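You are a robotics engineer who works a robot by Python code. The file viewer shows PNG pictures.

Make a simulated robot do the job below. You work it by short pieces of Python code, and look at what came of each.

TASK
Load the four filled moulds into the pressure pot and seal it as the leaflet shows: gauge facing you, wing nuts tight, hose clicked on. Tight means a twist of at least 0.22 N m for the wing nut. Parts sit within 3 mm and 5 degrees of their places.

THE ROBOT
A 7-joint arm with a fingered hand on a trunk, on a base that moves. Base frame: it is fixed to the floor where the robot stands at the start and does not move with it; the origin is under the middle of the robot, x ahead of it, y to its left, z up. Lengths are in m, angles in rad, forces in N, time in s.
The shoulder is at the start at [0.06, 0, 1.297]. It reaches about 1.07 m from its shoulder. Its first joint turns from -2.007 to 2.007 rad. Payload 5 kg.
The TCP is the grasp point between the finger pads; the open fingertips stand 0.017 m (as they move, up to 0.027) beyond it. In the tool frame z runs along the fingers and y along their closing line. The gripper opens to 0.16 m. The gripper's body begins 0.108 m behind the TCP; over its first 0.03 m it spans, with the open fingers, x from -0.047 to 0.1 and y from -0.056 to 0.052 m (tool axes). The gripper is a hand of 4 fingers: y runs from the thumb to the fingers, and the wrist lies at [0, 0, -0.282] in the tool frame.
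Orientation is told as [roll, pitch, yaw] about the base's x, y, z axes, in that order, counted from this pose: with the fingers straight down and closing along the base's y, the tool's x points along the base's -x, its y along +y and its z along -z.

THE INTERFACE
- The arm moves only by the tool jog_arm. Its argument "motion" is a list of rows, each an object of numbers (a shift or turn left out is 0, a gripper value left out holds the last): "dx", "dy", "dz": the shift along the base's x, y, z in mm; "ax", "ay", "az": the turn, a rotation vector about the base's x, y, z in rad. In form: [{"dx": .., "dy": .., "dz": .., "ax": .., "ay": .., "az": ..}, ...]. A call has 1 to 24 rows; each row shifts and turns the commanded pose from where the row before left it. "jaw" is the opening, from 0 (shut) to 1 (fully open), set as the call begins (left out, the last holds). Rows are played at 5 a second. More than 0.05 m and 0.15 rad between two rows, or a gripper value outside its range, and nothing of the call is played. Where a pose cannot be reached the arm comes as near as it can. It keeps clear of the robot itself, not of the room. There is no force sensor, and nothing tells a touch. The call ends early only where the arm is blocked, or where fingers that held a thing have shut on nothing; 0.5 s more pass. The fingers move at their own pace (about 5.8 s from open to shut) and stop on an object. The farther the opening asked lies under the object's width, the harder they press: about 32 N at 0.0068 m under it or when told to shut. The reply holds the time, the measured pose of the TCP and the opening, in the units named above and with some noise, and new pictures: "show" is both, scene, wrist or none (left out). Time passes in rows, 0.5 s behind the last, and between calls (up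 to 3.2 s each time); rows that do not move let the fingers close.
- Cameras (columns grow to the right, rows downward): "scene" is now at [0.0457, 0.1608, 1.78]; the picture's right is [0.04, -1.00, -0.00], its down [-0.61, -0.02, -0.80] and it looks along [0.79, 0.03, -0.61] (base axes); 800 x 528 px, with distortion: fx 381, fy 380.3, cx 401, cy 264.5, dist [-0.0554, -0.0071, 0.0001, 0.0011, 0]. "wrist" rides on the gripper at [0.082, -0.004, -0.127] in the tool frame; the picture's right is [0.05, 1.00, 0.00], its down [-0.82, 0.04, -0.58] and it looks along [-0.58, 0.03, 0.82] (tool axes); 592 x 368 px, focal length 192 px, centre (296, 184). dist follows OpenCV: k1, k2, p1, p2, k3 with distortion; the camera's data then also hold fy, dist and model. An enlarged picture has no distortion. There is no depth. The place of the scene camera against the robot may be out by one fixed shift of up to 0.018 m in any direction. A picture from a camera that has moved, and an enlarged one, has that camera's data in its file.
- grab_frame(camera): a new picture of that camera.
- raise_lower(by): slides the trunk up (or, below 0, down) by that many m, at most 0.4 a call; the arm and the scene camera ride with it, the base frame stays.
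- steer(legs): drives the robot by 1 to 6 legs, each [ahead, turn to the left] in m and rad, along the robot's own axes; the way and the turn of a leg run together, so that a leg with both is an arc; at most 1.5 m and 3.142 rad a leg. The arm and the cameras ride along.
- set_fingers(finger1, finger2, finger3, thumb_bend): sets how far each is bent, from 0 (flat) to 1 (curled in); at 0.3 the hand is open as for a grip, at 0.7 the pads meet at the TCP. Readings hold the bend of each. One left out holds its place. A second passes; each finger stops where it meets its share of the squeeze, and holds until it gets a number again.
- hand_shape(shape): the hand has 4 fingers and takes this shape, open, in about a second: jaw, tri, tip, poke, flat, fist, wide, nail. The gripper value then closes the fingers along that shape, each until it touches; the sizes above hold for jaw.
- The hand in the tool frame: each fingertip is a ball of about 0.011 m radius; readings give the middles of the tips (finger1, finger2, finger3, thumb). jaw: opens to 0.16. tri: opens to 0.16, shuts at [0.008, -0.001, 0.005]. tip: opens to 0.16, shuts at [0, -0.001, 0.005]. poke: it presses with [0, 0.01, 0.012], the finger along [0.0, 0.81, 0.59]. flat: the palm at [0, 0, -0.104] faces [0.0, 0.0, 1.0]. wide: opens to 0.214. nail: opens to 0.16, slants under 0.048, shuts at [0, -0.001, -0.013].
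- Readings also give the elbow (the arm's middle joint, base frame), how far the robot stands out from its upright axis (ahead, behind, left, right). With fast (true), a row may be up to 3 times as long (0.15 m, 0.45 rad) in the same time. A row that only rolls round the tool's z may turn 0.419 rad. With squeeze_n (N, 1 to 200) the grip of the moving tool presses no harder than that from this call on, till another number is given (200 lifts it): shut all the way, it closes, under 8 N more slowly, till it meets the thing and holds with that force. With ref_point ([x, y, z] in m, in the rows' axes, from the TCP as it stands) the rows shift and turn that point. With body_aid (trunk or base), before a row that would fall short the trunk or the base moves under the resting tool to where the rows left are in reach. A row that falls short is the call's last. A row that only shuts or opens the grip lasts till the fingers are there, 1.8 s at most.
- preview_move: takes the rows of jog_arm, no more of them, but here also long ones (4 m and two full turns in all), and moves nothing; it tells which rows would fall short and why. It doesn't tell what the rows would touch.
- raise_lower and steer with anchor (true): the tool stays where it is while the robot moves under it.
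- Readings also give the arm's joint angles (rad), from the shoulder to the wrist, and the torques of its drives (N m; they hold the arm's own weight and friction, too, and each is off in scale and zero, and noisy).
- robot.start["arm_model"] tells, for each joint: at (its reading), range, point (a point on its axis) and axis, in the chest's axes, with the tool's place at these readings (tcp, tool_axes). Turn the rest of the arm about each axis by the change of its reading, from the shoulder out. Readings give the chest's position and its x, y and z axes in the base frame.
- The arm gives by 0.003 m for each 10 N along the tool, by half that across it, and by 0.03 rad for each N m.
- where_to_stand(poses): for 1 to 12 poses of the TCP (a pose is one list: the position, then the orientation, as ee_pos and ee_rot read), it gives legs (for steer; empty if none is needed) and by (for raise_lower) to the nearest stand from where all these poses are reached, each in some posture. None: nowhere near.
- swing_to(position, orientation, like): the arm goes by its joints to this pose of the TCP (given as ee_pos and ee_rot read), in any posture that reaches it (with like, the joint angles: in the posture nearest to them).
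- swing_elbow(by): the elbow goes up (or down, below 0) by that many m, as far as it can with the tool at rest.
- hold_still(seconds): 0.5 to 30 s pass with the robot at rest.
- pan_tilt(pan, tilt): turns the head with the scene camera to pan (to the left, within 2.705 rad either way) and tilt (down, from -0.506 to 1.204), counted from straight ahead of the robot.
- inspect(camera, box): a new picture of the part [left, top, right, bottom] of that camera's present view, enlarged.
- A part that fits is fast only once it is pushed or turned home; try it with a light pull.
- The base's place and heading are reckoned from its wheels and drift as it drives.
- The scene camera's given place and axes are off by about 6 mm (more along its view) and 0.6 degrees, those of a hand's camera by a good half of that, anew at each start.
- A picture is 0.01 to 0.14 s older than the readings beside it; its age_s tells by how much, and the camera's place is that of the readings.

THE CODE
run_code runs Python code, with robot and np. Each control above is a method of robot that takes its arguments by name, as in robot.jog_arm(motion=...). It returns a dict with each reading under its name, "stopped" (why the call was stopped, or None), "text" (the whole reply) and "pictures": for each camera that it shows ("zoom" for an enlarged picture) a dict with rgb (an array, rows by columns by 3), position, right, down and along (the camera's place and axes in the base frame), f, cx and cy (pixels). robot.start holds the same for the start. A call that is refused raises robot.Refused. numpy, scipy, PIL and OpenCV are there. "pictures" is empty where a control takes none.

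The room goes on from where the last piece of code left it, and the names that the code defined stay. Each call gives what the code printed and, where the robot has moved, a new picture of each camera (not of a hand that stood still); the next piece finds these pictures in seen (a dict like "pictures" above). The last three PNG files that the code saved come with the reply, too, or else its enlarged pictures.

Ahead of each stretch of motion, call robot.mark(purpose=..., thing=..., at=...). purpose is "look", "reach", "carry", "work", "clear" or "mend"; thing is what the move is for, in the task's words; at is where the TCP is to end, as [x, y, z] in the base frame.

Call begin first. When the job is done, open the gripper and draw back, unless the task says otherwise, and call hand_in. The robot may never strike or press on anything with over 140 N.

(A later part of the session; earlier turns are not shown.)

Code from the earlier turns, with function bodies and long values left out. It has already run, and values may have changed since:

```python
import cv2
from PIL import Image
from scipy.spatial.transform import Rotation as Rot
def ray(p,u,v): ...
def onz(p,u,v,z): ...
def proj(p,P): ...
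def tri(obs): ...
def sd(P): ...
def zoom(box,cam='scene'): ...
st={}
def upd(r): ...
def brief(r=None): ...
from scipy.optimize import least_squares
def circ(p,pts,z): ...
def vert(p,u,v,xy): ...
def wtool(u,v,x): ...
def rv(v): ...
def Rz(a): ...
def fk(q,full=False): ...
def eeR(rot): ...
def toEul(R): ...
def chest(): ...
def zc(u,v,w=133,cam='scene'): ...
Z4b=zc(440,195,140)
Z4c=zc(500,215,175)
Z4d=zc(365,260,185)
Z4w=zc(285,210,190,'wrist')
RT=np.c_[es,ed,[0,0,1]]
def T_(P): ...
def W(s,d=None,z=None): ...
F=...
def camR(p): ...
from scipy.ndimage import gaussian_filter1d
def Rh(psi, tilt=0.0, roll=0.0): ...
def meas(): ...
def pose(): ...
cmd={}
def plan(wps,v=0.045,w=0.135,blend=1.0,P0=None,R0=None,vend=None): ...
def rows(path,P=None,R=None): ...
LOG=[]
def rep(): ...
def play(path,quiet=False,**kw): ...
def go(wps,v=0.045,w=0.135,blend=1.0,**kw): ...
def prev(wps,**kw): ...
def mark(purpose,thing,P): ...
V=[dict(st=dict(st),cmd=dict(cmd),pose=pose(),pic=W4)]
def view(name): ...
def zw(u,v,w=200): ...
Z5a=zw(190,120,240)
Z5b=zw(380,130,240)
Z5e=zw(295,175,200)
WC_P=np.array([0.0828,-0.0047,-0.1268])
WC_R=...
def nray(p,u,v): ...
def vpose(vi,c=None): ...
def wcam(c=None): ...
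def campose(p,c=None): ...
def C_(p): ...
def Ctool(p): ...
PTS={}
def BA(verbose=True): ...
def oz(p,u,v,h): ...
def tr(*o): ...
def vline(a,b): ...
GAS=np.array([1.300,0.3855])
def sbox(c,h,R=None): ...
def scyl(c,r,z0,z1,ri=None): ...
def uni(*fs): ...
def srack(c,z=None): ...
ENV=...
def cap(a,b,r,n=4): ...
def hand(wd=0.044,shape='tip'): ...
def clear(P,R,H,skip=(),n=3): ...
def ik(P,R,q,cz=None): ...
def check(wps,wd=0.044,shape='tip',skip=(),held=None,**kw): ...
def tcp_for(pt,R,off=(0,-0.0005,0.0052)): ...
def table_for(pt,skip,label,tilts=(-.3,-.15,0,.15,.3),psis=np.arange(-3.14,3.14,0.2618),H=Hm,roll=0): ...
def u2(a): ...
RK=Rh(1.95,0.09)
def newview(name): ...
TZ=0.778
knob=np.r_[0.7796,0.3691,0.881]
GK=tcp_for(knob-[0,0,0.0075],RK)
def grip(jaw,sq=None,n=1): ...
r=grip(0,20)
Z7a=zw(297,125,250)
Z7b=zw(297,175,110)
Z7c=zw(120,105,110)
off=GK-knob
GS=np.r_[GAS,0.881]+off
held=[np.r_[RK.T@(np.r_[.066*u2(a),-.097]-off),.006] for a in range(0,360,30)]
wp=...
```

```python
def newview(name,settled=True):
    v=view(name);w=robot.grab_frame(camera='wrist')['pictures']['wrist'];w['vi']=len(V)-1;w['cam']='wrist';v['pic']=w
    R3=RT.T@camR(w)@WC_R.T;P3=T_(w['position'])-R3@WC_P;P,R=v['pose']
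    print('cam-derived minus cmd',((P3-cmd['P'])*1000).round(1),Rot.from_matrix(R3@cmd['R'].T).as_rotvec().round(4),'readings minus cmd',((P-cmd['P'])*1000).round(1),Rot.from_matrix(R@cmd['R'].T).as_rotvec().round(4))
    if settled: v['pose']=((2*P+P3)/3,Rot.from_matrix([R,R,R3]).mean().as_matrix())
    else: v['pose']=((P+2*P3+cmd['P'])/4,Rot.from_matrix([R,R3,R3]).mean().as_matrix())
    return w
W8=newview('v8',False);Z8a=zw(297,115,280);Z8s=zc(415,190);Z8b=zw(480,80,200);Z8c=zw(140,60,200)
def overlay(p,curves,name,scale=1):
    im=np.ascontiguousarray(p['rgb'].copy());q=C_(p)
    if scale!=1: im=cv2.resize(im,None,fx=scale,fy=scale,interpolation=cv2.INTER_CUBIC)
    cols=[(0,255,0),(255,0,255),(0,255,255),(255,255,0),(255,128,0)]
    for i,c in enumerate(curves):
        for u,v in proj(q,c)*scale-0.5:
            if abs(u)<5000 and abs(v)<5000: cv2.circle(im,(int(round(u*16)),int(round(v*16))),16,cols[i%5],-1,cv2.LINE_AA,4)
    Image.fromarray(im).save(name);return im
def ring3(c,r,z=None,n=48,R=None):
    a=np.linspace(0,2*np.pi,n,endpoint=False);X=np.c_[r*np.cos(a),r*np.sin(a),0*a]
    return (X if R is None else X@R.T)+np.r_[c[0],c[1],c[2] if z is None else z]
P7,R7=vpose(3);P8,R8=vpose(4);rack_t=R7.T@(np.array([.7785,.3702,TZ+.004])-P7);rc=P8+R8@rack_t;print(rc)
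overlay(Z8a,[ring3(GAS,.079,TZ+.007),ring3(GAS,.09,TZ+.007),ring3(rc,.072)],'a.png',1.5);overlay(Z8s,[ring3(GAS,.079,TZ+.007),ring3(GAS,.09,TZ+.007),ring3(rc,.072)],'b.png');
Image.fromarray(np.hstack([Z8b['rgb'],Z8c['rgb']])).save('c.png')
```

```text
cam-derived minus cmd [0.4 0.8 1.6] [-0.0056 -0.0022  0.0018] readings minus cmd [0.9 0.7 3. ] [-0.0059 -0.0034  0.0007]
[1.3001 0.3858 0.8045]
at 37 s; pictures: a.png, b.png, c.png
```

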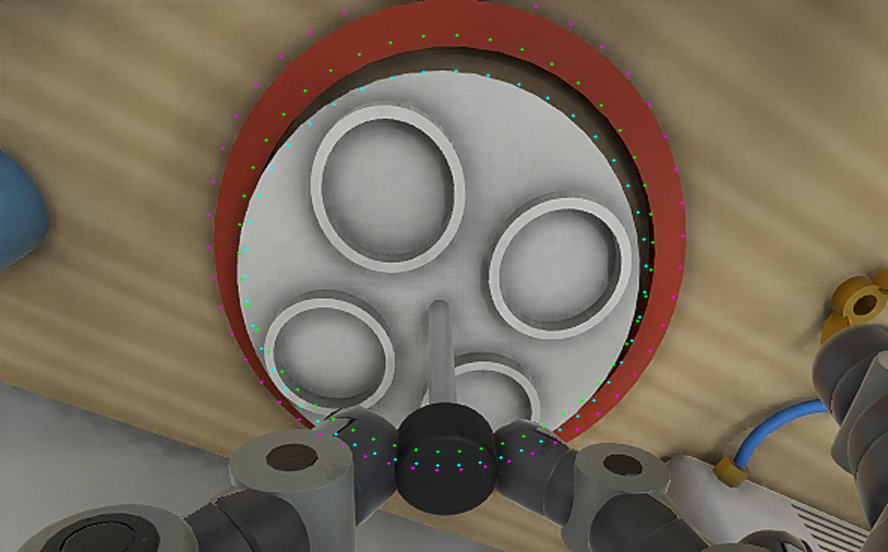

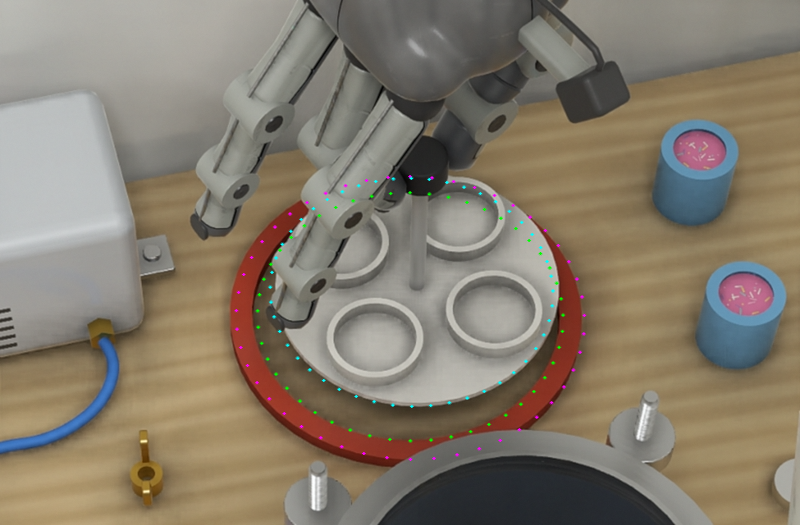

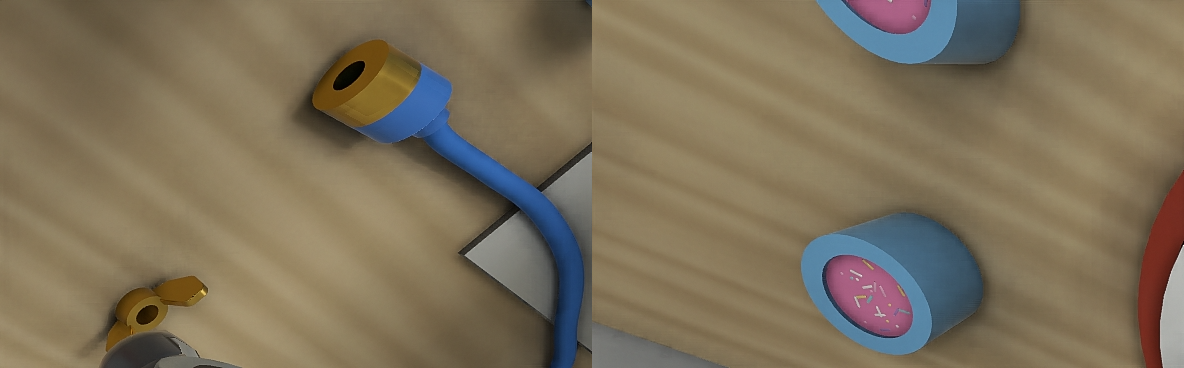

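```python
from scipy.ndimage import map_coordinates,gaussian_filter
FE={'red':lambda I:(I[...,0]-1.45*I[...,1])/(I.sum(-1)+60)*400,'blue':lambda I:(I[...,2]-I[...,0])/(I.sum(-1)+60)*400,'gray':lambda I:I.mean(-1),'pink':lambda I:(I[...,0]-I[...,1])/(I.sum(-1)+60)*400}
def edges(p,c,r,z,feat='gray',sign=0,k=6,n=72,ang=None,thr=3,R=None,cam=None):
    # sign: +1 feature grows outward, -1 falls outward
    q=cam or C_(p);I=gaussian_filter(FE[feat](p['rgb'].astype(float)),0.8);a=np.radians(np.linspace(*(ang or (0,360)),n,endpoint=False))
    X=np.c_[np.cos(a),np.sin(a),0*a];Tn=np.c_[-np.sin(a),np.cos(a),0*a]
    if R is not None:X=X@R.T;Tn=Tn@R.T
    c3=np.r_[c[0],c[1],z];U=proj(q,c3+r*X);t=proj(q,c3+r*X+1e-4*Tn)-U;o=proj(q,c3+(r+1e-4)*X)-U
    N=np.c_[t[:,1],-t[:,0]];N/=np.linalg.norm(N,axis=1)[:,None];N*=np.sign((N*o).sum(1))[:,None];s=np.arange(-k,k+.01,.25);out=[]
    for u,nn in zip(U,N):
        L=u+s[:,None]*nn
        if L.min()<2 or L[:,0].max()>I.shape[1]-2 or L[:,1].max()>I.shape[0]-2: continue
        g=np.gradient(gaussian_filter1d(map_coordinates(I,(L[:,::-1]-.5).T,order=1),2),.25);g=np.abs(g) if sign==0 else g*sign;i=g.argmax()
        if g[i]>thr and 1<i<len(s)-2: out.append(u+nn*(s[i]+.25*.5*(g[i-1]-g[i+1])/(g[i-1]-2*g[i]+g[i+1])))
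    return np.array(out).reshape(-1,2)
def nrays(p,U):
    if p.get('dist') is not None: return np.array([nray(p,u,v) for u,v in U])
    D=np.c_[(np.array(U,float)-[p['cx'],p['cy']])/p['f'],np.ones(len(U))];return D/np.linalg.norm(D,axis=1)[:,None]
def planepts(p,U,z):
    o,R=campose(p);D=nrays(p,U)@R.T;return (o+D*((z-o[2])/D[:,2])[:,None])[:,:2]
def fitc(p,U,z,r=None):
    P=planepts(p,U,z);A=np.c_[2*P,np.ones(len(P))];s=np.linalg.lstsq(A,(P**2).sum(1),rcond=None)[0];x0=np.r_[s[:2],np.sqrt(s[2]+s[:2]@s[:2])]
    f=lambda x:np.linalg.norm(P-x[:2],axis=1)-(r or x[2])
    s=least_squares(f,x0,loss='cauchy',f_scale=.0003,x_scale=.001);e=np.abs(f(s.x))
    return np.r_[s.x[:2],r or s.x[2]].round(4),'%d/%d'%((e<.0005).sum(),len(e))
for h in (.006,.008):
  for p in (Z4b,Z5e,Z8a,Z8s):
    print(h,'out',fitc(p,edges(p,GAS,.089,TZ+h,'red',-1,k=10),TZ+h),'in',fitc(p,edges(p,GAS,.078,TZ+h,'red',1,k=12),TZ+h))
```

```text
0.006 out (array([1.298 , 0.3874, 0.0914]), '43/68') in (array([1.2973, 0.3846, 0.0771]), '29/72')
0.006 out (array([1.2984, 0.3879, 0.0923]), '39/60') in (array([1.2979, 0.3857, 0.0771]), '41/58')
0.006 out (array([1.2972, 0.3876, 0.0905]), '47/48') in (array([1.2979, 0.3879, 0.0786]), '28/59')
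0.006 out (array([1.2975, 0.3855, 0.0917]), '23/55') in (array([1.2982, 0.3871, 0.0791]), '39/56')
0.008 out (array([1.2974, 0.3855, 0.0915]), '44/70') in (array([1.2969, 0.3832, 0.0769]), '29/72')
0.008 out (array([1.2984, 0.3866, 0.0918]), '39/60') in (array([1.298 , 0.3844, 0.0766]), '40/60')
0.008 out (array([1.2976, 0.3869, 0.0897]), '47/48') in (array([1.2983, 0.387 , 0.0778]), '27/59')
0.008 out (array([1.2974, 0.3853, 0.0912]), '32/55') in (array([1.2977, 0.3854, 0.0787]), '39/57')
at 37 s; pictures: none, as the robot has not moved
```

```python
GAS=np.array([1.2978,0.3868])
tgt=cmd['P']+[-0.0025,0.0005,-0.0225]
mark('carry','rack',tgt)
go([(tgt+[0,0,0.012],None),(tgt,None,0.006)],v=0.01,blend=0.7)
mark('clear','rack',tgt+[0,0,.04])
r=grip(0.33)
```

```text
STOPPED clock: 39.0
ee_pos: [1.6488, -0.2512, 0.8802]
ee_rot: [-0.002, -0.086, 1.328]
gripper_width: 0.009
shape: tip
bend: [0.18, 0.72, 0.18, 0.67]
fingertips: [[0.0301, 0.1056, -0.001], [-0.0003, 0.0072, 0.0048], [-0.0301, 0.1049, -0.0009], [-0.0007, -0.016, 0.0025]]
joint angles: [0.33, 1.07, 0.321, 1.491, -0.613, 0.667, -1.977]
joint torques: [-1.05, -27.46, 1.81, -8.46, -0.05, 0.11, 0.15]
elbow: [1.5131, -0.5121, 1.4518]
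joints allow a turn about the tool's z of: [6.283, -1.222]
trunk travel left (down, up): [-0.906, 0.084]
robot x, y, heading: [1.1778, -0.7621, 0.908]
stands out: [0.735, 0.302, 0.345, 0.345]
chest position: [1.1799, -0.7602, 1.2971]
chest axes: [[0.6175, 0.7866, -0.0002], [-0.7866, 0.6175, 0.0], [0.0001, 0.0002, 1.0]]
head pan, tilt: [-0.201, 1.1]
stopped in row 5: the held thing left the tool; the commanded pose is now the measured one
t 39.0 stop stopped in row 5: the held thing left the tool; the commanded pose is now the measured one | cmd [1.2972 0.3854 0.8782] fk-cmd [2.5 0.  1.6] ee-cmd [0.6 0.  2. ] rot err [-0.004 -0.004 -0.001] w 0.009
   q [0.33, 1.07, 0.321, 1.491, -0.613, 0.667, -1.977] tau [-1.05, -27.46, 1.81, -8.46, -0.05, 0.11, 0.15] chest z 1.2971 elbow [1.34  0.094 1.452]
Traceback (most recent call last):
  File "code40", line 4, in <module>
    go([(tgt+[0,0,0.012],None),(tgt,None,0.006)],v=0.01,blend=0.7)
    ~~^^^^^^^^^^^^^^^^^^^^^^^^^^^^^^^^^^^^^^^^^^^^^^^^^^^^^^^^^^^^
  File "code23", line 48, in go
    def go(wps,v=0.045,w=0.135,blend=1.0,**kw): return play(plan(wps,v,w,blend),**kw)
                                                       ~~~~^^^^^^^^^^^^^^^^^^^^^^^^^^
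  File "code23", line 45, in play
    print('STOPPED',r['text']);rep();raise RuntimeError('stopped')
                                     ^^^^^^^^^^^^^^^^^^^^^^^^^^^^^
RuntimeError: stopped
at 39 s; pictures: scene, wrist
```

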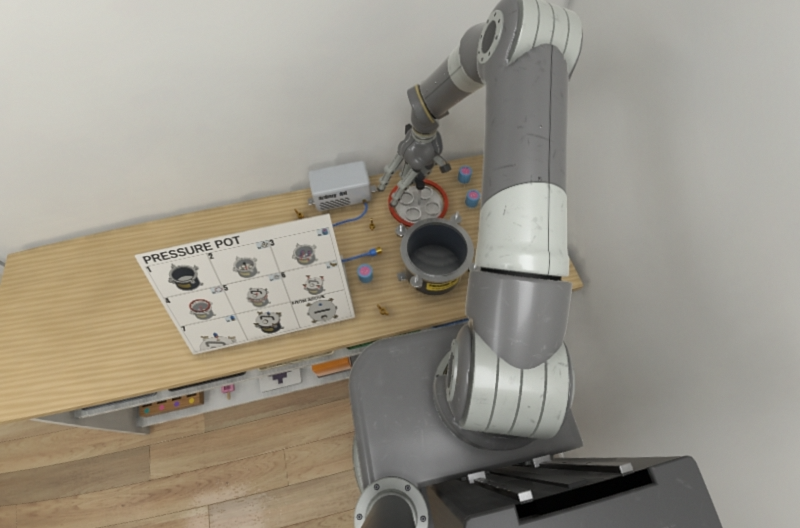

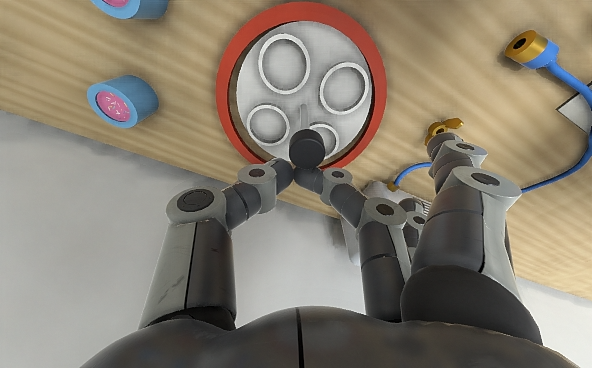

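```python
cmd['P'],cmd['R']=pose()
W9=newview('v9');Z9a=zw(297,100,300);Z9s=zc(415,195);Z9b=zw(300,160,120)
for c_,s_ in LOG[-2:]: print(s_['fingertips'],s_['gripper_width'])
```

```text
cam-derived minus cmd [-1.3  0.8 -0.5] [-0.0002 -0.0006  0.0023] readings minus cmd [0. 0. 0.] [0. 0. 0.]
[[0.0297, 0.0954, 0.0044], [0.0003, 0.0185, 0.0066], [-0.0301, 0.0951, 0.0036], [-0.0012, -0.023, 0.0032]] 0.0197
[[0.0301, 0.1056, -0.001], [-0.0003, 0.0072, 0.0048], [-0.0301, 0.1049, -0.0009], [-0.0007, -0.016, 0.0025]] 0.009
at 39 s; pictures: 080_zoom.png, 081_zoom.png, 082_zoom.png
```

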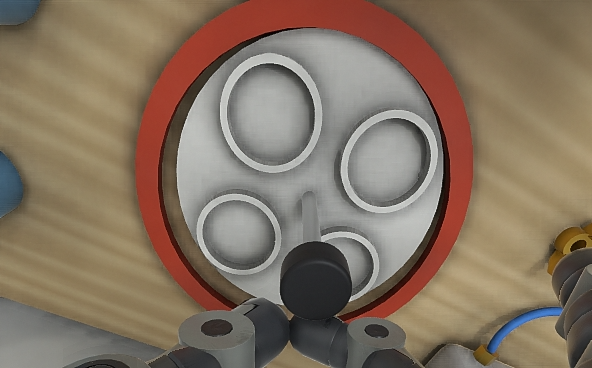

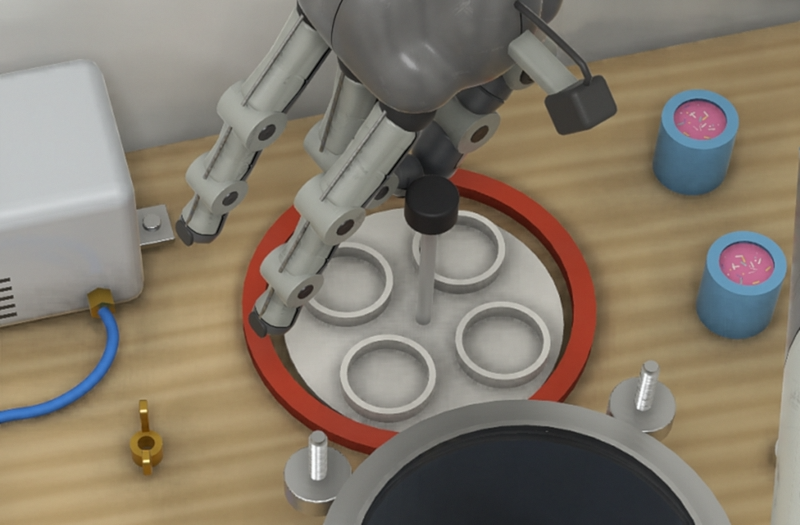

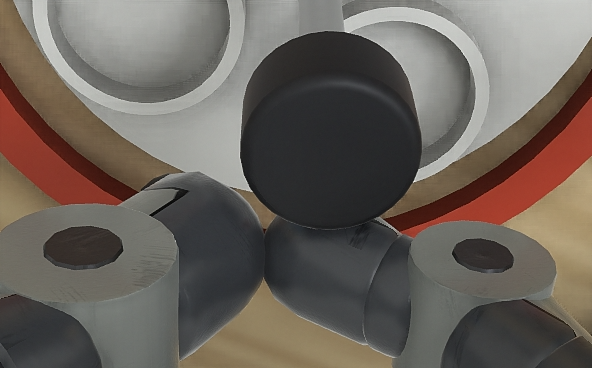

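```python
def intool(vi,X):
    P,R=vpose(vi);return R.T@(X-P)
X,e=tr((Z8s,424,157),(Z8a,297.5,311));print('v8 knob top',X,e,intool(4,X))
X,e=tr((Z9s,432,198),(Z9b,331,154));print('v9 knob top',X,e,intool(5,X))
X,e=tr((Z9s,480,133),(Z9b,83,245));print('thumb DIP',e,intool(5,X))
X,e=tr((Z8s,497,123),(Z8a,195,304));print('thumb DIP v8',e,intool(4,X))
def sph(p,c,r,n=36):
    o,_=campose(p);d=c-o;L=np.linalg.norm(d);d/=L;a=np.cross(d,[1,0,0.1]);a/=np.linalg.norm(a);b=np.cross(d,a);t=np.linspace(0,2*np.pi,n,endpoint=False)
    return c-d*r*r/L+r*np.sqrt(1-(r/L)**2)*(np.outer(np.cos(t),a)+np.outer(np.sin(t),b))
def tipsov(p,vi):
    P,R=vpose(vi);return [sph(p,P+R@np.array(t),r) for t,r in zip(V[vi]['st']['fingertips'],(.011,.011,.011,.0132))]
im=overlay(Z8s,tipsov(Z8s,4),'a.png',2);Image.fromarray(im[150:700,350:1150]).save('a.png')
overlay(Z7b,tipsov(Z7b,3),'b.png',1.5);overlay(Z9b,tipsov(Z9b,5),'c.png',1.5);
```

```text
v8 knob top [1.3018 0.3825 0.9063] [0.0013, 0.0013] [ 0.003  -0.0004 -0.0043]
v9 knob top [1.3011 0.364  0.8793] [0.0005, 0.0005] [ 0.0211  0.0054 -0.0014]
thumb DIP [0.0002, 0.0002] [ 0.0128 -0.0279 -0.0165]
thumb DIP v8 [0.0007, 0.0007] [ 0.0145 -0.0322 -0.0199]
at 39 s; pictures: a.png, b.png, c.png
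```

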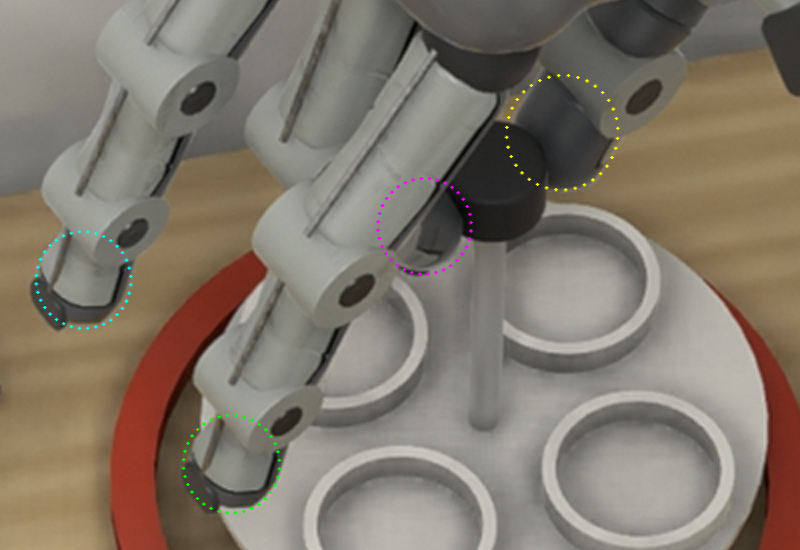

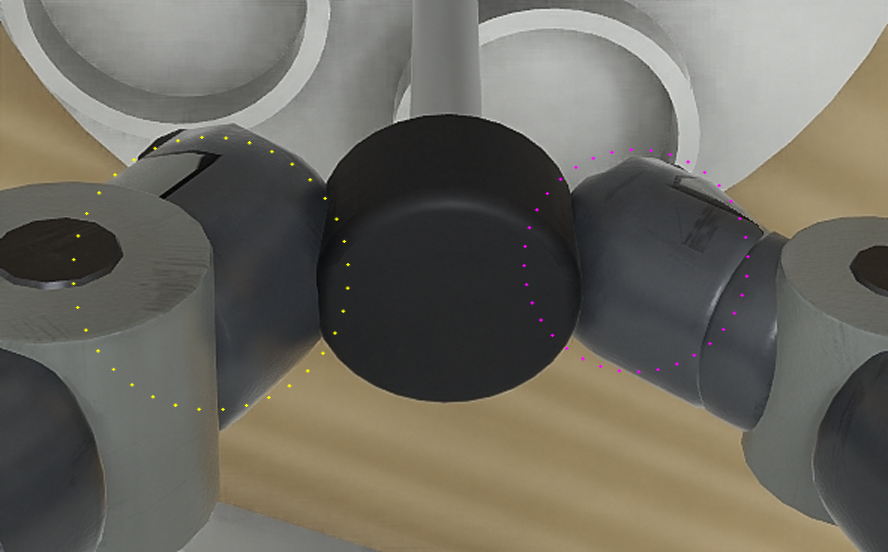

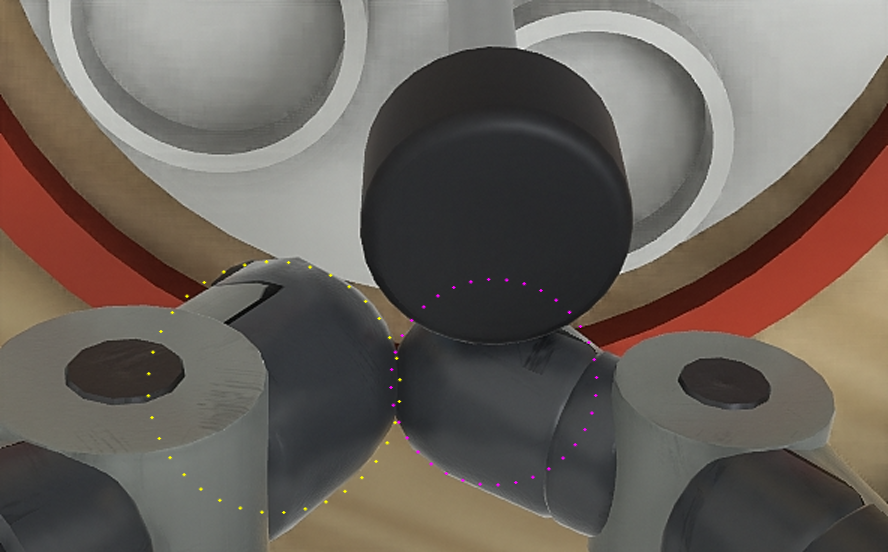

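```python
zr=TZ+.0128
RG={}
for a,(u,v) in {315:(270,115),225:(390,161),45:(238,234)}.items():
    c=oz(Z9a,u,v,.0128)
    for it in range(2): c,n=fitc(Z9a,edges(Z9a,c,.0205,zr,'gray',1,k=4),zr)
    c2,n2=fitc(Z9s,edges(Z9s,c,.0205,zr,'gray',1,k=4),zr)
    print(a,c,n,c2,n2);RG[a]=c[:2]
RC=(RG[45]+RG[225])/2;RA=np.degrees(np.arctan2(*(RG[45]-RG[225])[::-1]));print(RC,RA,[np.linalg.norm(c-RC) for c in RG.values()])
g=GAS+[.004,-.014]
for p in (Z9a,Z9s):
    for it in range(2):
        o,n=fitc(p,edges(p,g,.09,TZ+.007,'red',-1,k=12),TZ+.007)
    print(o,n,fitc(p,edges(p,o,.0785,TZ+.007,'gray',1,k=5),TZ+.007))
```

```text
315 [1.3347 0.3366 0.0206] 72/72 [1.3349 0.3356 0.0206] 72/72
225 [1.2731 0.3308 0.0206] 72/72 [1.2732 0.3298 0.0207] 72/72
45 [1.3288 0.3982 0.0206] 72/72 [1.3289 0.3973 0.0207] 53/58
[1.3009 0.3645] 50.429349516378025 [np.float64(0.043788954086618814), np.float64(0.043718560131824985), np.float64(0.043718560131825124)]
[1.3006 0.3726 0.091 ] 47/54 (array([1.3006, 0.3726, 0.0795]), '57/62')
[1.3007 0.371  0.0914] 32/53 (array([1.3011, 0.3718, 0.0794]), '35/47')
at 39 s; pictures: none, as the robot has not moved
```

```python
GAS=np.array([1.3006,0.3724]);ENV['gasket']=scyl(GAS,.091,TZ,TZ+.007,.0795);ENV['rack']=uni(scyl(RC,.068,TZ,TZ+.0128),scyl(RC,.003,TZ,TZ+.1),scyl(RC,.0125,TZ+.089,TZ+.102))
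RGS={k:RC+.0437*u2(RA+k-50) for k in (50,140,230,320)}
def cage(w2,w1=0.,w3=0.):
    H=hand(w2,'jaw');H['f1']=hand(w1,'jaw')['f1'];H['f3']=hand(w3,'jaw')['f3'];return H
Hopen=hand(0.05,'jaw');Hc=cage(0.046)
for k in ('m1','m2','m3','m4'): ENV[k]=scyl(PTS[k].copy(),.02,TZ,.8164)
ps=np.radians(np.arange(-180,170,10));print('      '+''.join('%4d'%a for a in range(-180,170,10)))
for k in ('m1','m2','m3','m4'): table_for(PTS[k]-[0,0,.008],[],k,tilts=(-.25,-.15,0,.15,.25),psis=ps,H=hand(0.056,'jaw'))
table_for(PTS['m1']-[0,0,.008],[],'m1 roll',tilts=(0.1,.15,.25),psis=ps,H=hand(0.056,'jaw'),roll=.1)
for a in (50,140,230,320):
    ENV['nb']=uni(*[scyl(RGS[b],.02,TZ,.8204) for b in RGS if b!=a])
    table_for(np.r_[RGS[a],.8124],[],'ring %d last, cage'%a,tilts=(-.25,-.15,0,.15,.25),psis=ps,H=Hc)
ENV.pop('nb')
```

```text
-180-170-160-150-140-130-120-110-100 -90 -80 -70 -60 -50 -40 -30 -20 -10   0  10  20  30  40  50  60  70  80  90 100 110 120 130 140 150 160
m1
-0.25    x   8   8   8   8   4   0  -2  -3  -1  -7 -12   x   x   x   x   x   x   x   x   x   x   x   x   x   x   x   x   x   x   x   x   x   x   x
-0.15    x   x   x   6   6   0  -3  -4  -4  -1   x   x   x   x   x   x   x   x   x   x   x   x   x   x   x   x   x   x   x   x   x   x   x   x   x
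 0.00    x   x   x   x   x   x   x   x   x   x   x   x   x   x   x   x   x   x   x   x   x   x   x   x   x   x   x   x   x   x   x   x   x   x   x
 0.15    x   x   x   x   x   x   x   x   x   x   x   x   x   x   x   x   x   x   x   x   x   8   8   8   8   5   0  -2   x   x   x   x   x   x   x
 0.25    x   x   x   x   x   x   x   x   x   x   x   x   x   x   x   x   x   x   x   8   8   8   8   8   8   6   1  -2  -3  -8   x   x   x   x   x
m2
-0.25    8   5  -1  -2   2   8   8   8   8   8   8   8   8   8   8   8   8   7   x   x   x   x   x   x   x   x   x   x   x   x   x   x -15  -4   7
-0.15    8   5   0  -1   4   8   8   8   8   8   8   8   8   8   8   8   8   7   8   8   x   x   x   x   x   x   x   x   x   x  -6  -2   4   5   7
 0.00    8   6   2   2   7   7  -1  -7 -10 -11  -9  -4   2   8   8   7   8   7   7   7   8   7   8   8   8   8   7   7   7   8   8   8   3   2   5
 0.15    8   8   5   x   x   x   x   x   x   x   x   x -15  -4   3   4   5   8   7   8   8   8   8   8   8   8   8   8   8   8   8   5   0  -1   4
 0.25    x   x   x   x   x   x   x   x   x   x   x   x   x   x   x  -5   4   8   7   8   8   8   8   8   8   8   8   8   8   8   8   4  -2  -2   4
m3
-0.25    8   8   8   8   8   8   8   8   8   8   5   3   3   6   8   8   8   8   8   5  -1  -2   2   8   8   8   8   8   8   8   8   8   8   8   8
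-0.15    8   8   8   8   8   8   8   8   8   8   8   5   5   8   7   5   7   8   8   5   0  -1   4   8   8   8   8   8   8   8   8   8   8   8   8
 0.00    7   8   8   7   8   8   8   8   7   7   7   8   8   8   3   2   5   7   8   6   2   2   7   8   8   8   7   7   7   8   8   8   8   7   8
 0.15    7   8   8   8   6   4   6   8   8   8   8   8   8   5   0  -1   4   8   8   8   5   6   8   8   8   8   8   8   8   8   8   8   8   8   8
 0.25    7   8   8   8   4   2   4   7   8   8   8   8   8   4  -2  -2   4   8   8   8   8   8   8   8   8   8   8   8   8   8   8   8   8   8   8
m4
-0.25  -30 -25 -23 -17 -18 -22 -16 -16 -11  -7  -6  -6  -5  -4   4  -1  -8 -15 -16  -9  -2   5   8   8   8   4  -1  -5 -11 -20 -28 -34 -36 -35 -34
-0.15  -19 -19 -16 -14 -23 -19 -18 -12 -10  -7  -8  -7  -7  -6  -2   3  -4 -12 -20 -13  -6   2   7   2  -3  -6  -7  -6  -9 -14 -18 -21 -22 -22 -21
 0.00   -1   0   1  -6 -13 -18 -16 -15 -11  -7  -7  -7 -14 -18 -16 -15 -10  -6 -15 -17  -9  -7 -14 -17 -16 -14 -10  -9  -9  -9 -13 -17 -16 -14 -10
 0.15    8   8   0   5   7   1  -4  -7  -8  -7  -8 -13 -18 -21 -22 -23 -22 -15 -18 -20 -17 -14 -22 -20 -18 -13 -15 -13 -12 -11  -7  -4  -6  -7  -6
 0.25    5   6 -12  -3   8   8   8   3  -2  -6 -10 -19 -27 -34 -36 -35 -35 -31 -31 -26 -22 -18 -17 -22 -16 -15 -10 -13 -12  -9  -4  -4  -6  -8   0
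m1 roll
 0.10    x   x   x   x   x   x   x   x   x   x   x   x   x   x   x   x   x   x   x   x   x   x   x   x   x   x   6   4   4   5   7   4   x   x   x
 0.15    x   x   x   x   x   x   x   x   x   x   x   x   x   x   x   x   x   x   x   x   x   x   x   7   7   7   6   4   3   4   7   0   x   x   x
 0.25    x   x   x   x   x   x   x   x   x   x   x   x   x   x   x   x   x   x   x   x   x   7   7   7   7   7   7   4   2   2   4  -8 -24   x   x
ring 50 last, cage
-0.25  -10 -14  -9  -6 -12 -13 -13 -10 -11 -13 -13  -9 -13 -12 -14  -7  -7 -11 -13 -13  -8  -2  -1   0  -1  -6  -9 -10 -12 -15 -17 -16 -13 -13 -10
-0.15  -11 -14  -8  -6  -9  -9  -9  -8 -10 -12 -12  -9 -12 -13 -15  -8  -6 -10 -12 -12  -9  -3  -3  -3   0  -2  -6 -11 -13 -14 -15 -11 -12 -10  -9
 0.00  -12 -12  -8  -3  -5  -5  -6  -5  -9 -12 -12 -10  -6 -11 -15 -12  -6  -9 -12 -12 -10  -5  -6  -5  -5  -3  -7 -11 -13 -11  -8  -9 -13  -9  -8
 0.15  -13 -11  -7  -2   0  -3  -3  -3  -9 -12 -12 -11  -6  -7 -14 -13 -12  -9 -12 -12 -11  -7  -9  -9  -9  -6  -8 -13 -11  -7  -9 -11 -13 -10 -15
 0.25  -12 -11  -6  -2   0   0  -1  -6 -11 -12 -13 -11  -7  -6 -13 -11 -13  -9 -12 -13 -11  -9 -13 -13 -13  -7  -9 -13 -11  -6  -9 -13 -13 -15 -17
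ring 140 last, cage
-0.25  -10 -12 -15 -17 -16 -13 -13 -10  -6 -10 -14  -9  -6 -12 -13 -13 -10 -11 -13 -13  -9 -13 -12 -14  -7  -7 -11 -13 -13  -8  -2  -1   0   0  -2
-0.15  -11 -13 -14 -15 -11 -12 -10  -9  -6 -11 -14  -8  -6  -9  -9  -9  -8 -10 -12 -12  -9 -12 -13 -15  -8  -6 -10 -12 -12  -9  -3  -3  -3   0  -2
 0.00  -11 -13 -11  -8  -9 -13  -9  -8 -11 -12 -12  -8  -3  -5  -5  -6  -5  -9 -12 -12 -10  -6 -11 -15 -12  -6  -9 -12 -12 -10  -5  -6  -5  -5  -3
 0.15  -13 -11  -7  -9 -11 -13 -10 -15 -14 -13 -11  -7  -2   0  -3  -3  -3  -9 -12 -12 -11  -6  -7 -14 -13 -12  -9 -12 -12 -11  -7  -9  -9  -9  -6
 0.25  -13 -11  -6  -9 -13 -13 -15 -17 -15 -12 -11  -6  -2   0   0  -1  -2  -8 -12 -13 -11  -7  -6 -13 -11 -13  -9 -12 -13 -11  -9 -13 -13 -13  -7
ring 230 last, cage
-0.25  -13 -13  -8  -2  -1   0   0  -2  -6 -10 -12 -15 -17 -16 -13 -13 -10  -6 -10 -14  -9  -6 -12 -13 -13 -10 -11 -13 -13  -9 -13 -12 -14  -7  -7
-0.15  -12 -12  -9  -3  -3  -3   0  -2  -6 -11 -13 -14 -15 -11 -12 -10  -9  -6 -11 -14  -8  -6  -9  -9  -9  -8 -10 -12 -12  -9 -12 -13 -15  -8  -6
 0.00  -12 -12 -10  -5  -6  -5  -5  -3  -7 -11 -13 -11  -8  -9 -13  -9  -8 -11 -12 -12  -8  -3  -5  -5  -6  -5  -9 -12 -12 -10  -6 -11 -15 -12  -6
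 0.15  -12 -12 -11  -7  -9  -9  -9  -6  -8 -13 -11  -7  -9 -11 -13 -10 -15 -14 -13 -11  -7  -2   0  -3  -3  -3  -9 -12 -12 -11  -6  -7 -14 -13 -12
 0.25  -12 -13 -11  -9 -13 -13 -13  -7  -9 -13 -11  -6  -9 -13 -13 -15 -17 -15 -12 -11  -6  -2   0   0  -7  -2  -8 -12 -13 -11  -7  -6 -13 -11 -13
ring 320 last, cage
-0.25  -13 -13  -9 -13 -12 -14  -7  -7 -11 -13 -13  -8  -2  -1   0   0  -2  -6 -10 -12 -15 -17 -16 -13 -13 -10  -6 -10 -14  -9  -6 -12 -13 -13 -10
-0.15  -12 -12  -9 -12 -13 -15  -8  -6 -10 -12 -12  -9  -3  -3  -3   0  -2  -6 -11 -13 -14 -15 -11 -12 -10  -9  -6 -11 -14  -8  -6  -9  -9  -9  -8
 0.00  -12 -12 -10  -6 -11 -15 -12  -6  -9 -12 -12 -10  -5  -6  -5  -5  -3  -7 -11 -13 -11  -8  -9 -13  -9  -8 -11 -12 -12  -8  -3  -5  -5  -6  -5
 0.15  -12 -12 -11  -6  -7 -14 -13 -12  -9 -12 -12 -11  -7  -9  -9  -9  -6  -8 -13 -11  -7  -9 -11 -13 -10 -15 -14 -13 -11  -7  -2   0  -3  -3  -3
 0.25  -12 -13 -11  -7  -6 -13 -11 -13  -9 -12 -13 -11  -9 -13 -13 -13  -7  -9 -13 -11  -6  -9 -13 -13 -15 -17 -15 -12 -16  -6  -2   0   0  -1  -2
at 39 s; pictures: none, as the robot has not moved
```

```python
def go(wps,v=0.045,w=0.135,blend=1.0,settle=1,**kw):
    p=plan(wps,v,w,blend);return play(p+[p[-1]]*settle,**kw)
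RM2=Rh(np.radians(65),0.1);G=tcp_for(PTS['m2']-[0,0,.010],RM2,(0,-0.0,0.0052))
mark('clear','rack',cmd['P']+[0,0,.02])
upd(robot.hand_shape(shape='jaw'));print(st['fingertips'])
wp=[(cmd['P']+[0.0,0.002,0.03],None,0.02),(G+[-0.05,-0.01,0.095],Rh(np.radians(80),0.1)),(G+[0,0,0.045],RM2,0.02)]
check(wp,0.16,'jaw',v=0.025);check(wp+[(G,RM2)],0.058,'jaw',v=0.025)
```

```text
[[0.0298, 0.0913, 0.0054], [-0.0003, 0.0817, 0.0096], [-0.0298, 0.091, 0.0055], [-0.0002, -0.0872, 0.0074]]
12 rows; clearance [(9, 'rack', 'f1', 5), (15, 'wallB', 'f3', 11), (37, 'compressor', 'f3', 0), (51, 'm1', 'th', 11), (52, 'gasket', 'f1', 11), (54, 'nutR', 'th', 11)]
   q end [ 0.46  1.26  0.27  1.1  -0.62  0.84 -1.49  0.  ] min [ 0.33  1.02  0.27  1.1  -0.62  0.67 -1.99  0.  ] max [ 0.46  1.26  0.32  1.5  -0.59  0.84 -1.49  0.  ]
12 rows: every row is in reach
14 rows; clearance [(9, 'm2', 'f2', 12), (9, 'rack', 'f1', 3), (14, 'table', 'f1', 13), (28, 'gasket', 'f1', 13), (29, 'wallB', 'f3', 11), (53, 'nutR', 'th', 13)]
   q end [ 0.45  1.36  0.27  1.03 -0.63  0.81 -1.48  0.  ] min [ 0.33  1.02  0.27  1.03 -0.63  0.67 -1.99  0.  ] max [ 0.45  1.36  0.32  1.5  -0.59  0.83 -1.48  0.  ]
14 rows: every row is in reach
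at 40 s; pictures: scene, wrist
```

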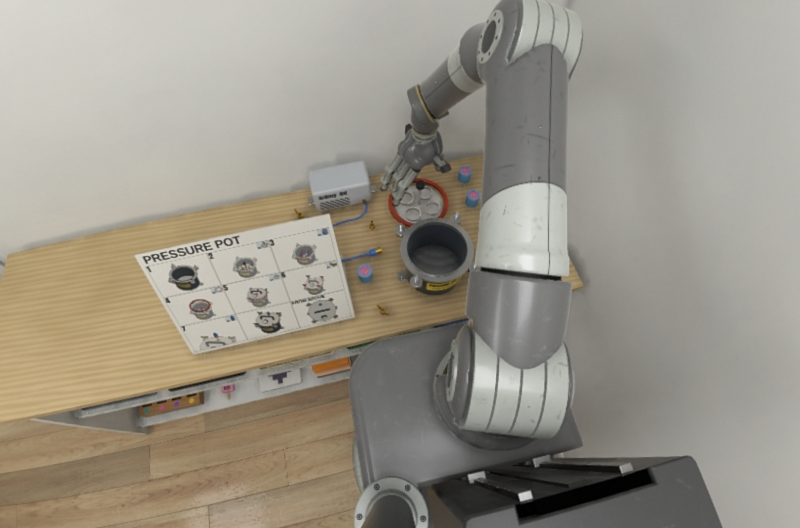

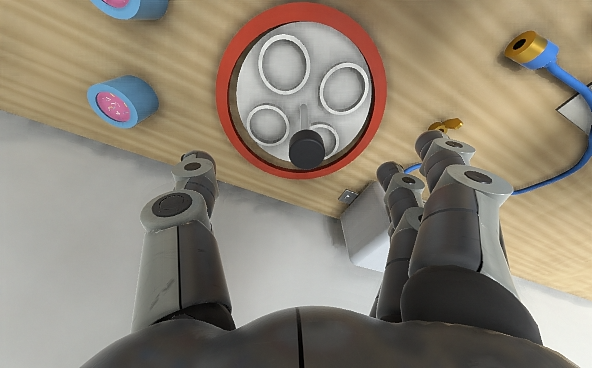

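```python
wp=[(cmd['P']+[0.0,0.002,0.035],None,0.02),(G+[-0.04,-0.01,0.102],Rh(np.radians(80),0.1)),(G+[0,0,0.04],RM2,0.02)]
mark('reach','filled mould',G)
go(wp,v=0.025,jaw=0.36)
W10=newview('v10');Z10a=zw(297,150,200);Z10s=zc(465,180);Z10b=zw(150,110,290)
```

```text
t 43.3 stop None | cmd [1.4662 0.4283 0.8516] fk-cmd [-1.5  0.2 -0.2] ee-cmd [-2.1  1.   0.6] rot err [-0.     0.     0.004] w 0.0585
   q [0.394, 1.26, 0.157, 1.098, -0.449, 0.815, -1.574] tau [-2.1, -30.34, -0.03, -11.52, -0.16, -0.24, 0.1] chest z 1.2971 elbow [1.371 0.105 1.379]
cam-derived minus cmd [-0.7  0.6  0. ] [-0.0001 -0.0004  0.0055] readings minus cmd [-1.8  0.6  0.2] [-0.0001  0.0003  0.004 ]
at 43 s; pictures: scene, wrist, 089_zoom.png, 090_zoom.png, 091_zoom.png
```

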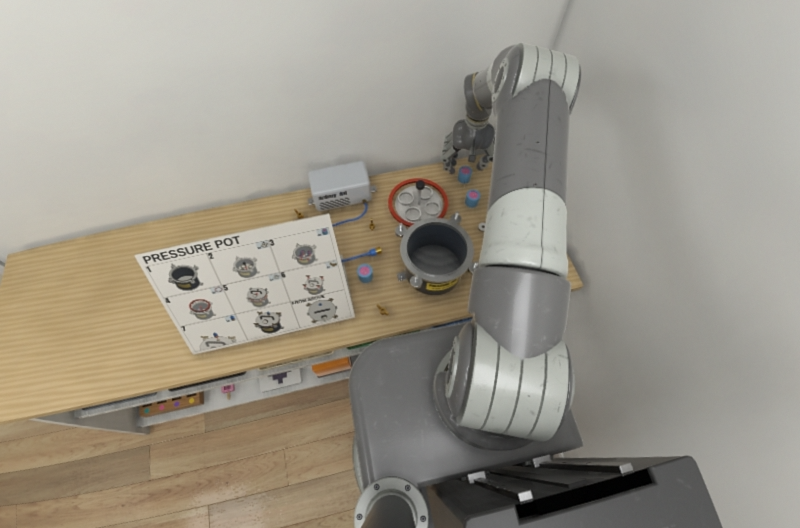

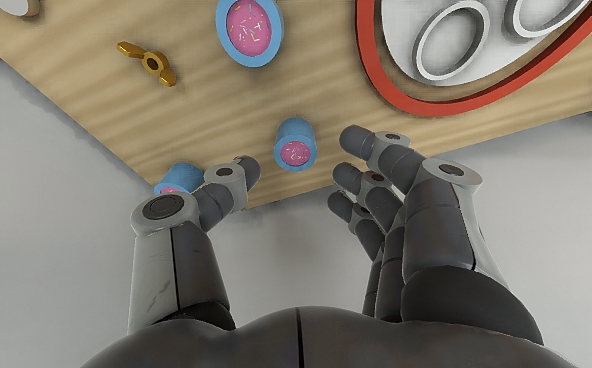

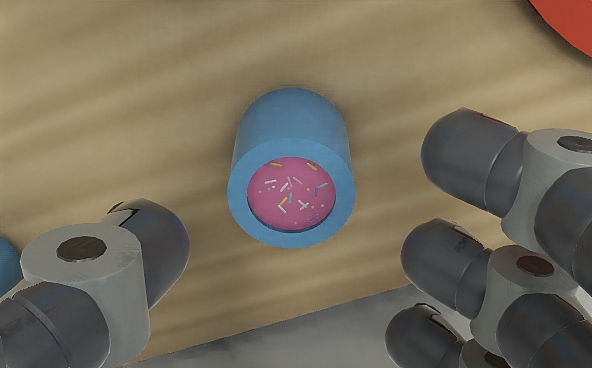

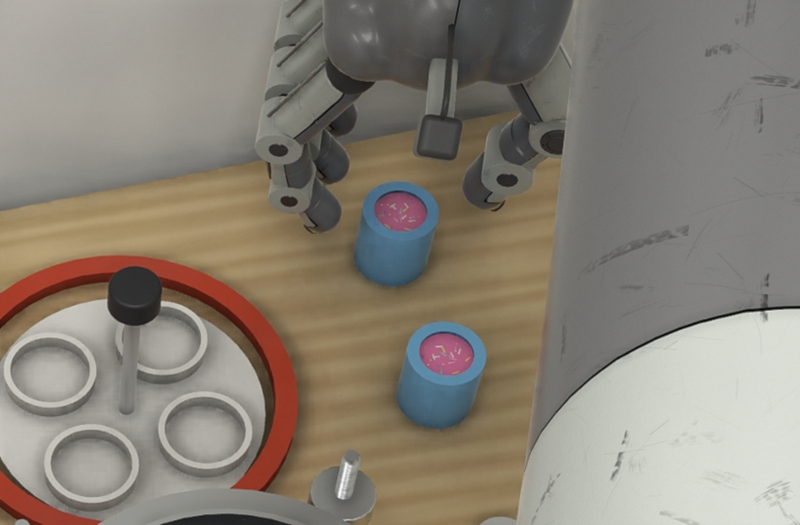

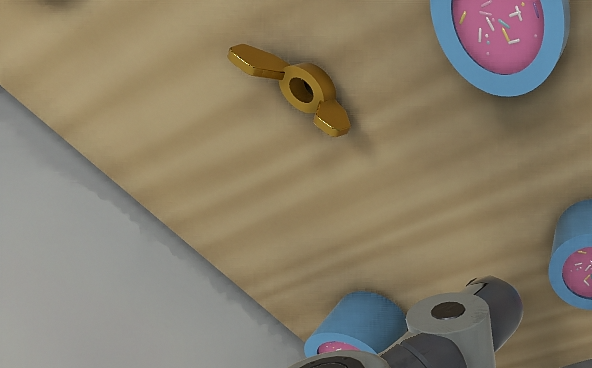

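```python
Z10c=zw(250,50,160);Z10d=zw(470,65,210)
SZ=[];RAD={'ring':.0206,'mould':.0198}
def cobs(name,p,c,rn,feat,sign,ang=None,k=6,add=True,thr=3):
    c=np.array(c,float);z=c[2];r=RAD[rn]
    for kk in (k,4,3):
        o,n=fitc(p,edges(p,c,r,z,feat,sign,k=kk,ang=ang,thr=thr),z);c[:2]=o[:2];r=o[2]
    u,v=proj(C_(p),c)[0];print(name,p['cam'],p.get('vi'),o,n)
    if add:
        F.setdefault(name,[]);F[name]=[x for x in F[name] if x[0] is not p]+[(p,u,v)]
        if p['cam']=='wrist':SZ.append((name,p,rn,r/np.linalg.norm(c-campose(p)[0])))
    return np.r_[c,r]
def far(p,c,half=100):
    d=np.array(c[:2])-campose(p)[0][:2];a=np.degrees(np.arctan2(d[1],d[0]));return (a-half,a+half)
def mobs(name,p,c=None,add=True): 
    c=PTS[name] if c is None else c;return cobs(name,p,c,'mould','blue',-1,far(p,c,90),k=8,add=add)
for n_,ps_ in (('m2',(Z4b,Z4w,Z8c,Z10a,Z10s)),('m3',(Z4b,Z4w,Z5a,Z10c,Z10s)),('m1',(Z4c,Z4w,Z5a)),('m4',(Z4d,Z5b))):
    for p in ps_: mobs(n_,p,add=False)
for a,ps_ in ((320,(Z9a,Z9s,Z10s)),(230,(Z9a,Z9s,Z10s)),(50,(Z9a,Z10d,Z10s)),(140,(Z10s,))):
    for p in ps_: cobs('r%d'%a,p,np.r_[RGS[a],zr],'ring','gray',1,add=False)
```

```text
m2 scene None [1.4666 0.4277 0.0201] 72/72
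m2 wrist 0 [1.4665 0.4292 0.0199] 72/72
m2 wrist 4 [1.4639 0.4278 0.0197] 72/72
m2 wrist 6 [1.4674 0.43   0.0199] 72/72
m2 scene None [1.4664 0.4278 0.02  ] 72/72
m3 scene None [1.4597 0.3337 0.0201] 72/72
m3 wrist 0 [1.4599 0.3352 0.0199] 72/72
m3 wrist 1 [1.4598 0.3351 0.0201] 72/72
m3 wrist 6 [1.4605 0.3367 0.0199] 55/55
m3 scene None [1.4595 0.3339 0.0201] 72/72
m1 scene None [1.6119 0.4283 0.0201] 72/72
m1 wrist 0 [1.6122 0.4299 0.02  ] 72/72
m1 wrist 1 [1.612  0.4296 0.02  ] 72/72
m4 scene None [1.0961 0.1661 0.0202] 72/72
m4 wrist 1 [1.0966 0.1674 0.0199] 72/72
r320 wrist 5 [1.3347 0.3366 0.0206] 72/72
r320 scene None [1.3349 0.3356 0.0207] 72/72
r320 scene None [1.3346 0.3355 0.0207] 72/72
r230 wrist 5 [1.2731 0.3308 0.0206] 72/72
r230 scene None [1.2732 0.3298 0.0207] 72/72
r230 scene None [1.2729 0.3297 0.0207] 72/72
r50 wrist 5 [1.3288 0.3982 0.0206] 72/72
r50 wrist 6 [1.3301 0.399  0.0206] 72/72
r50 scene None [1.3286 0.3973 0.0207] 52/59
r140 scene None [1.267  0.3914 0.0207] 72/72
at 43 s; pictures: 093_zoom.png, 094_zoom.png
```

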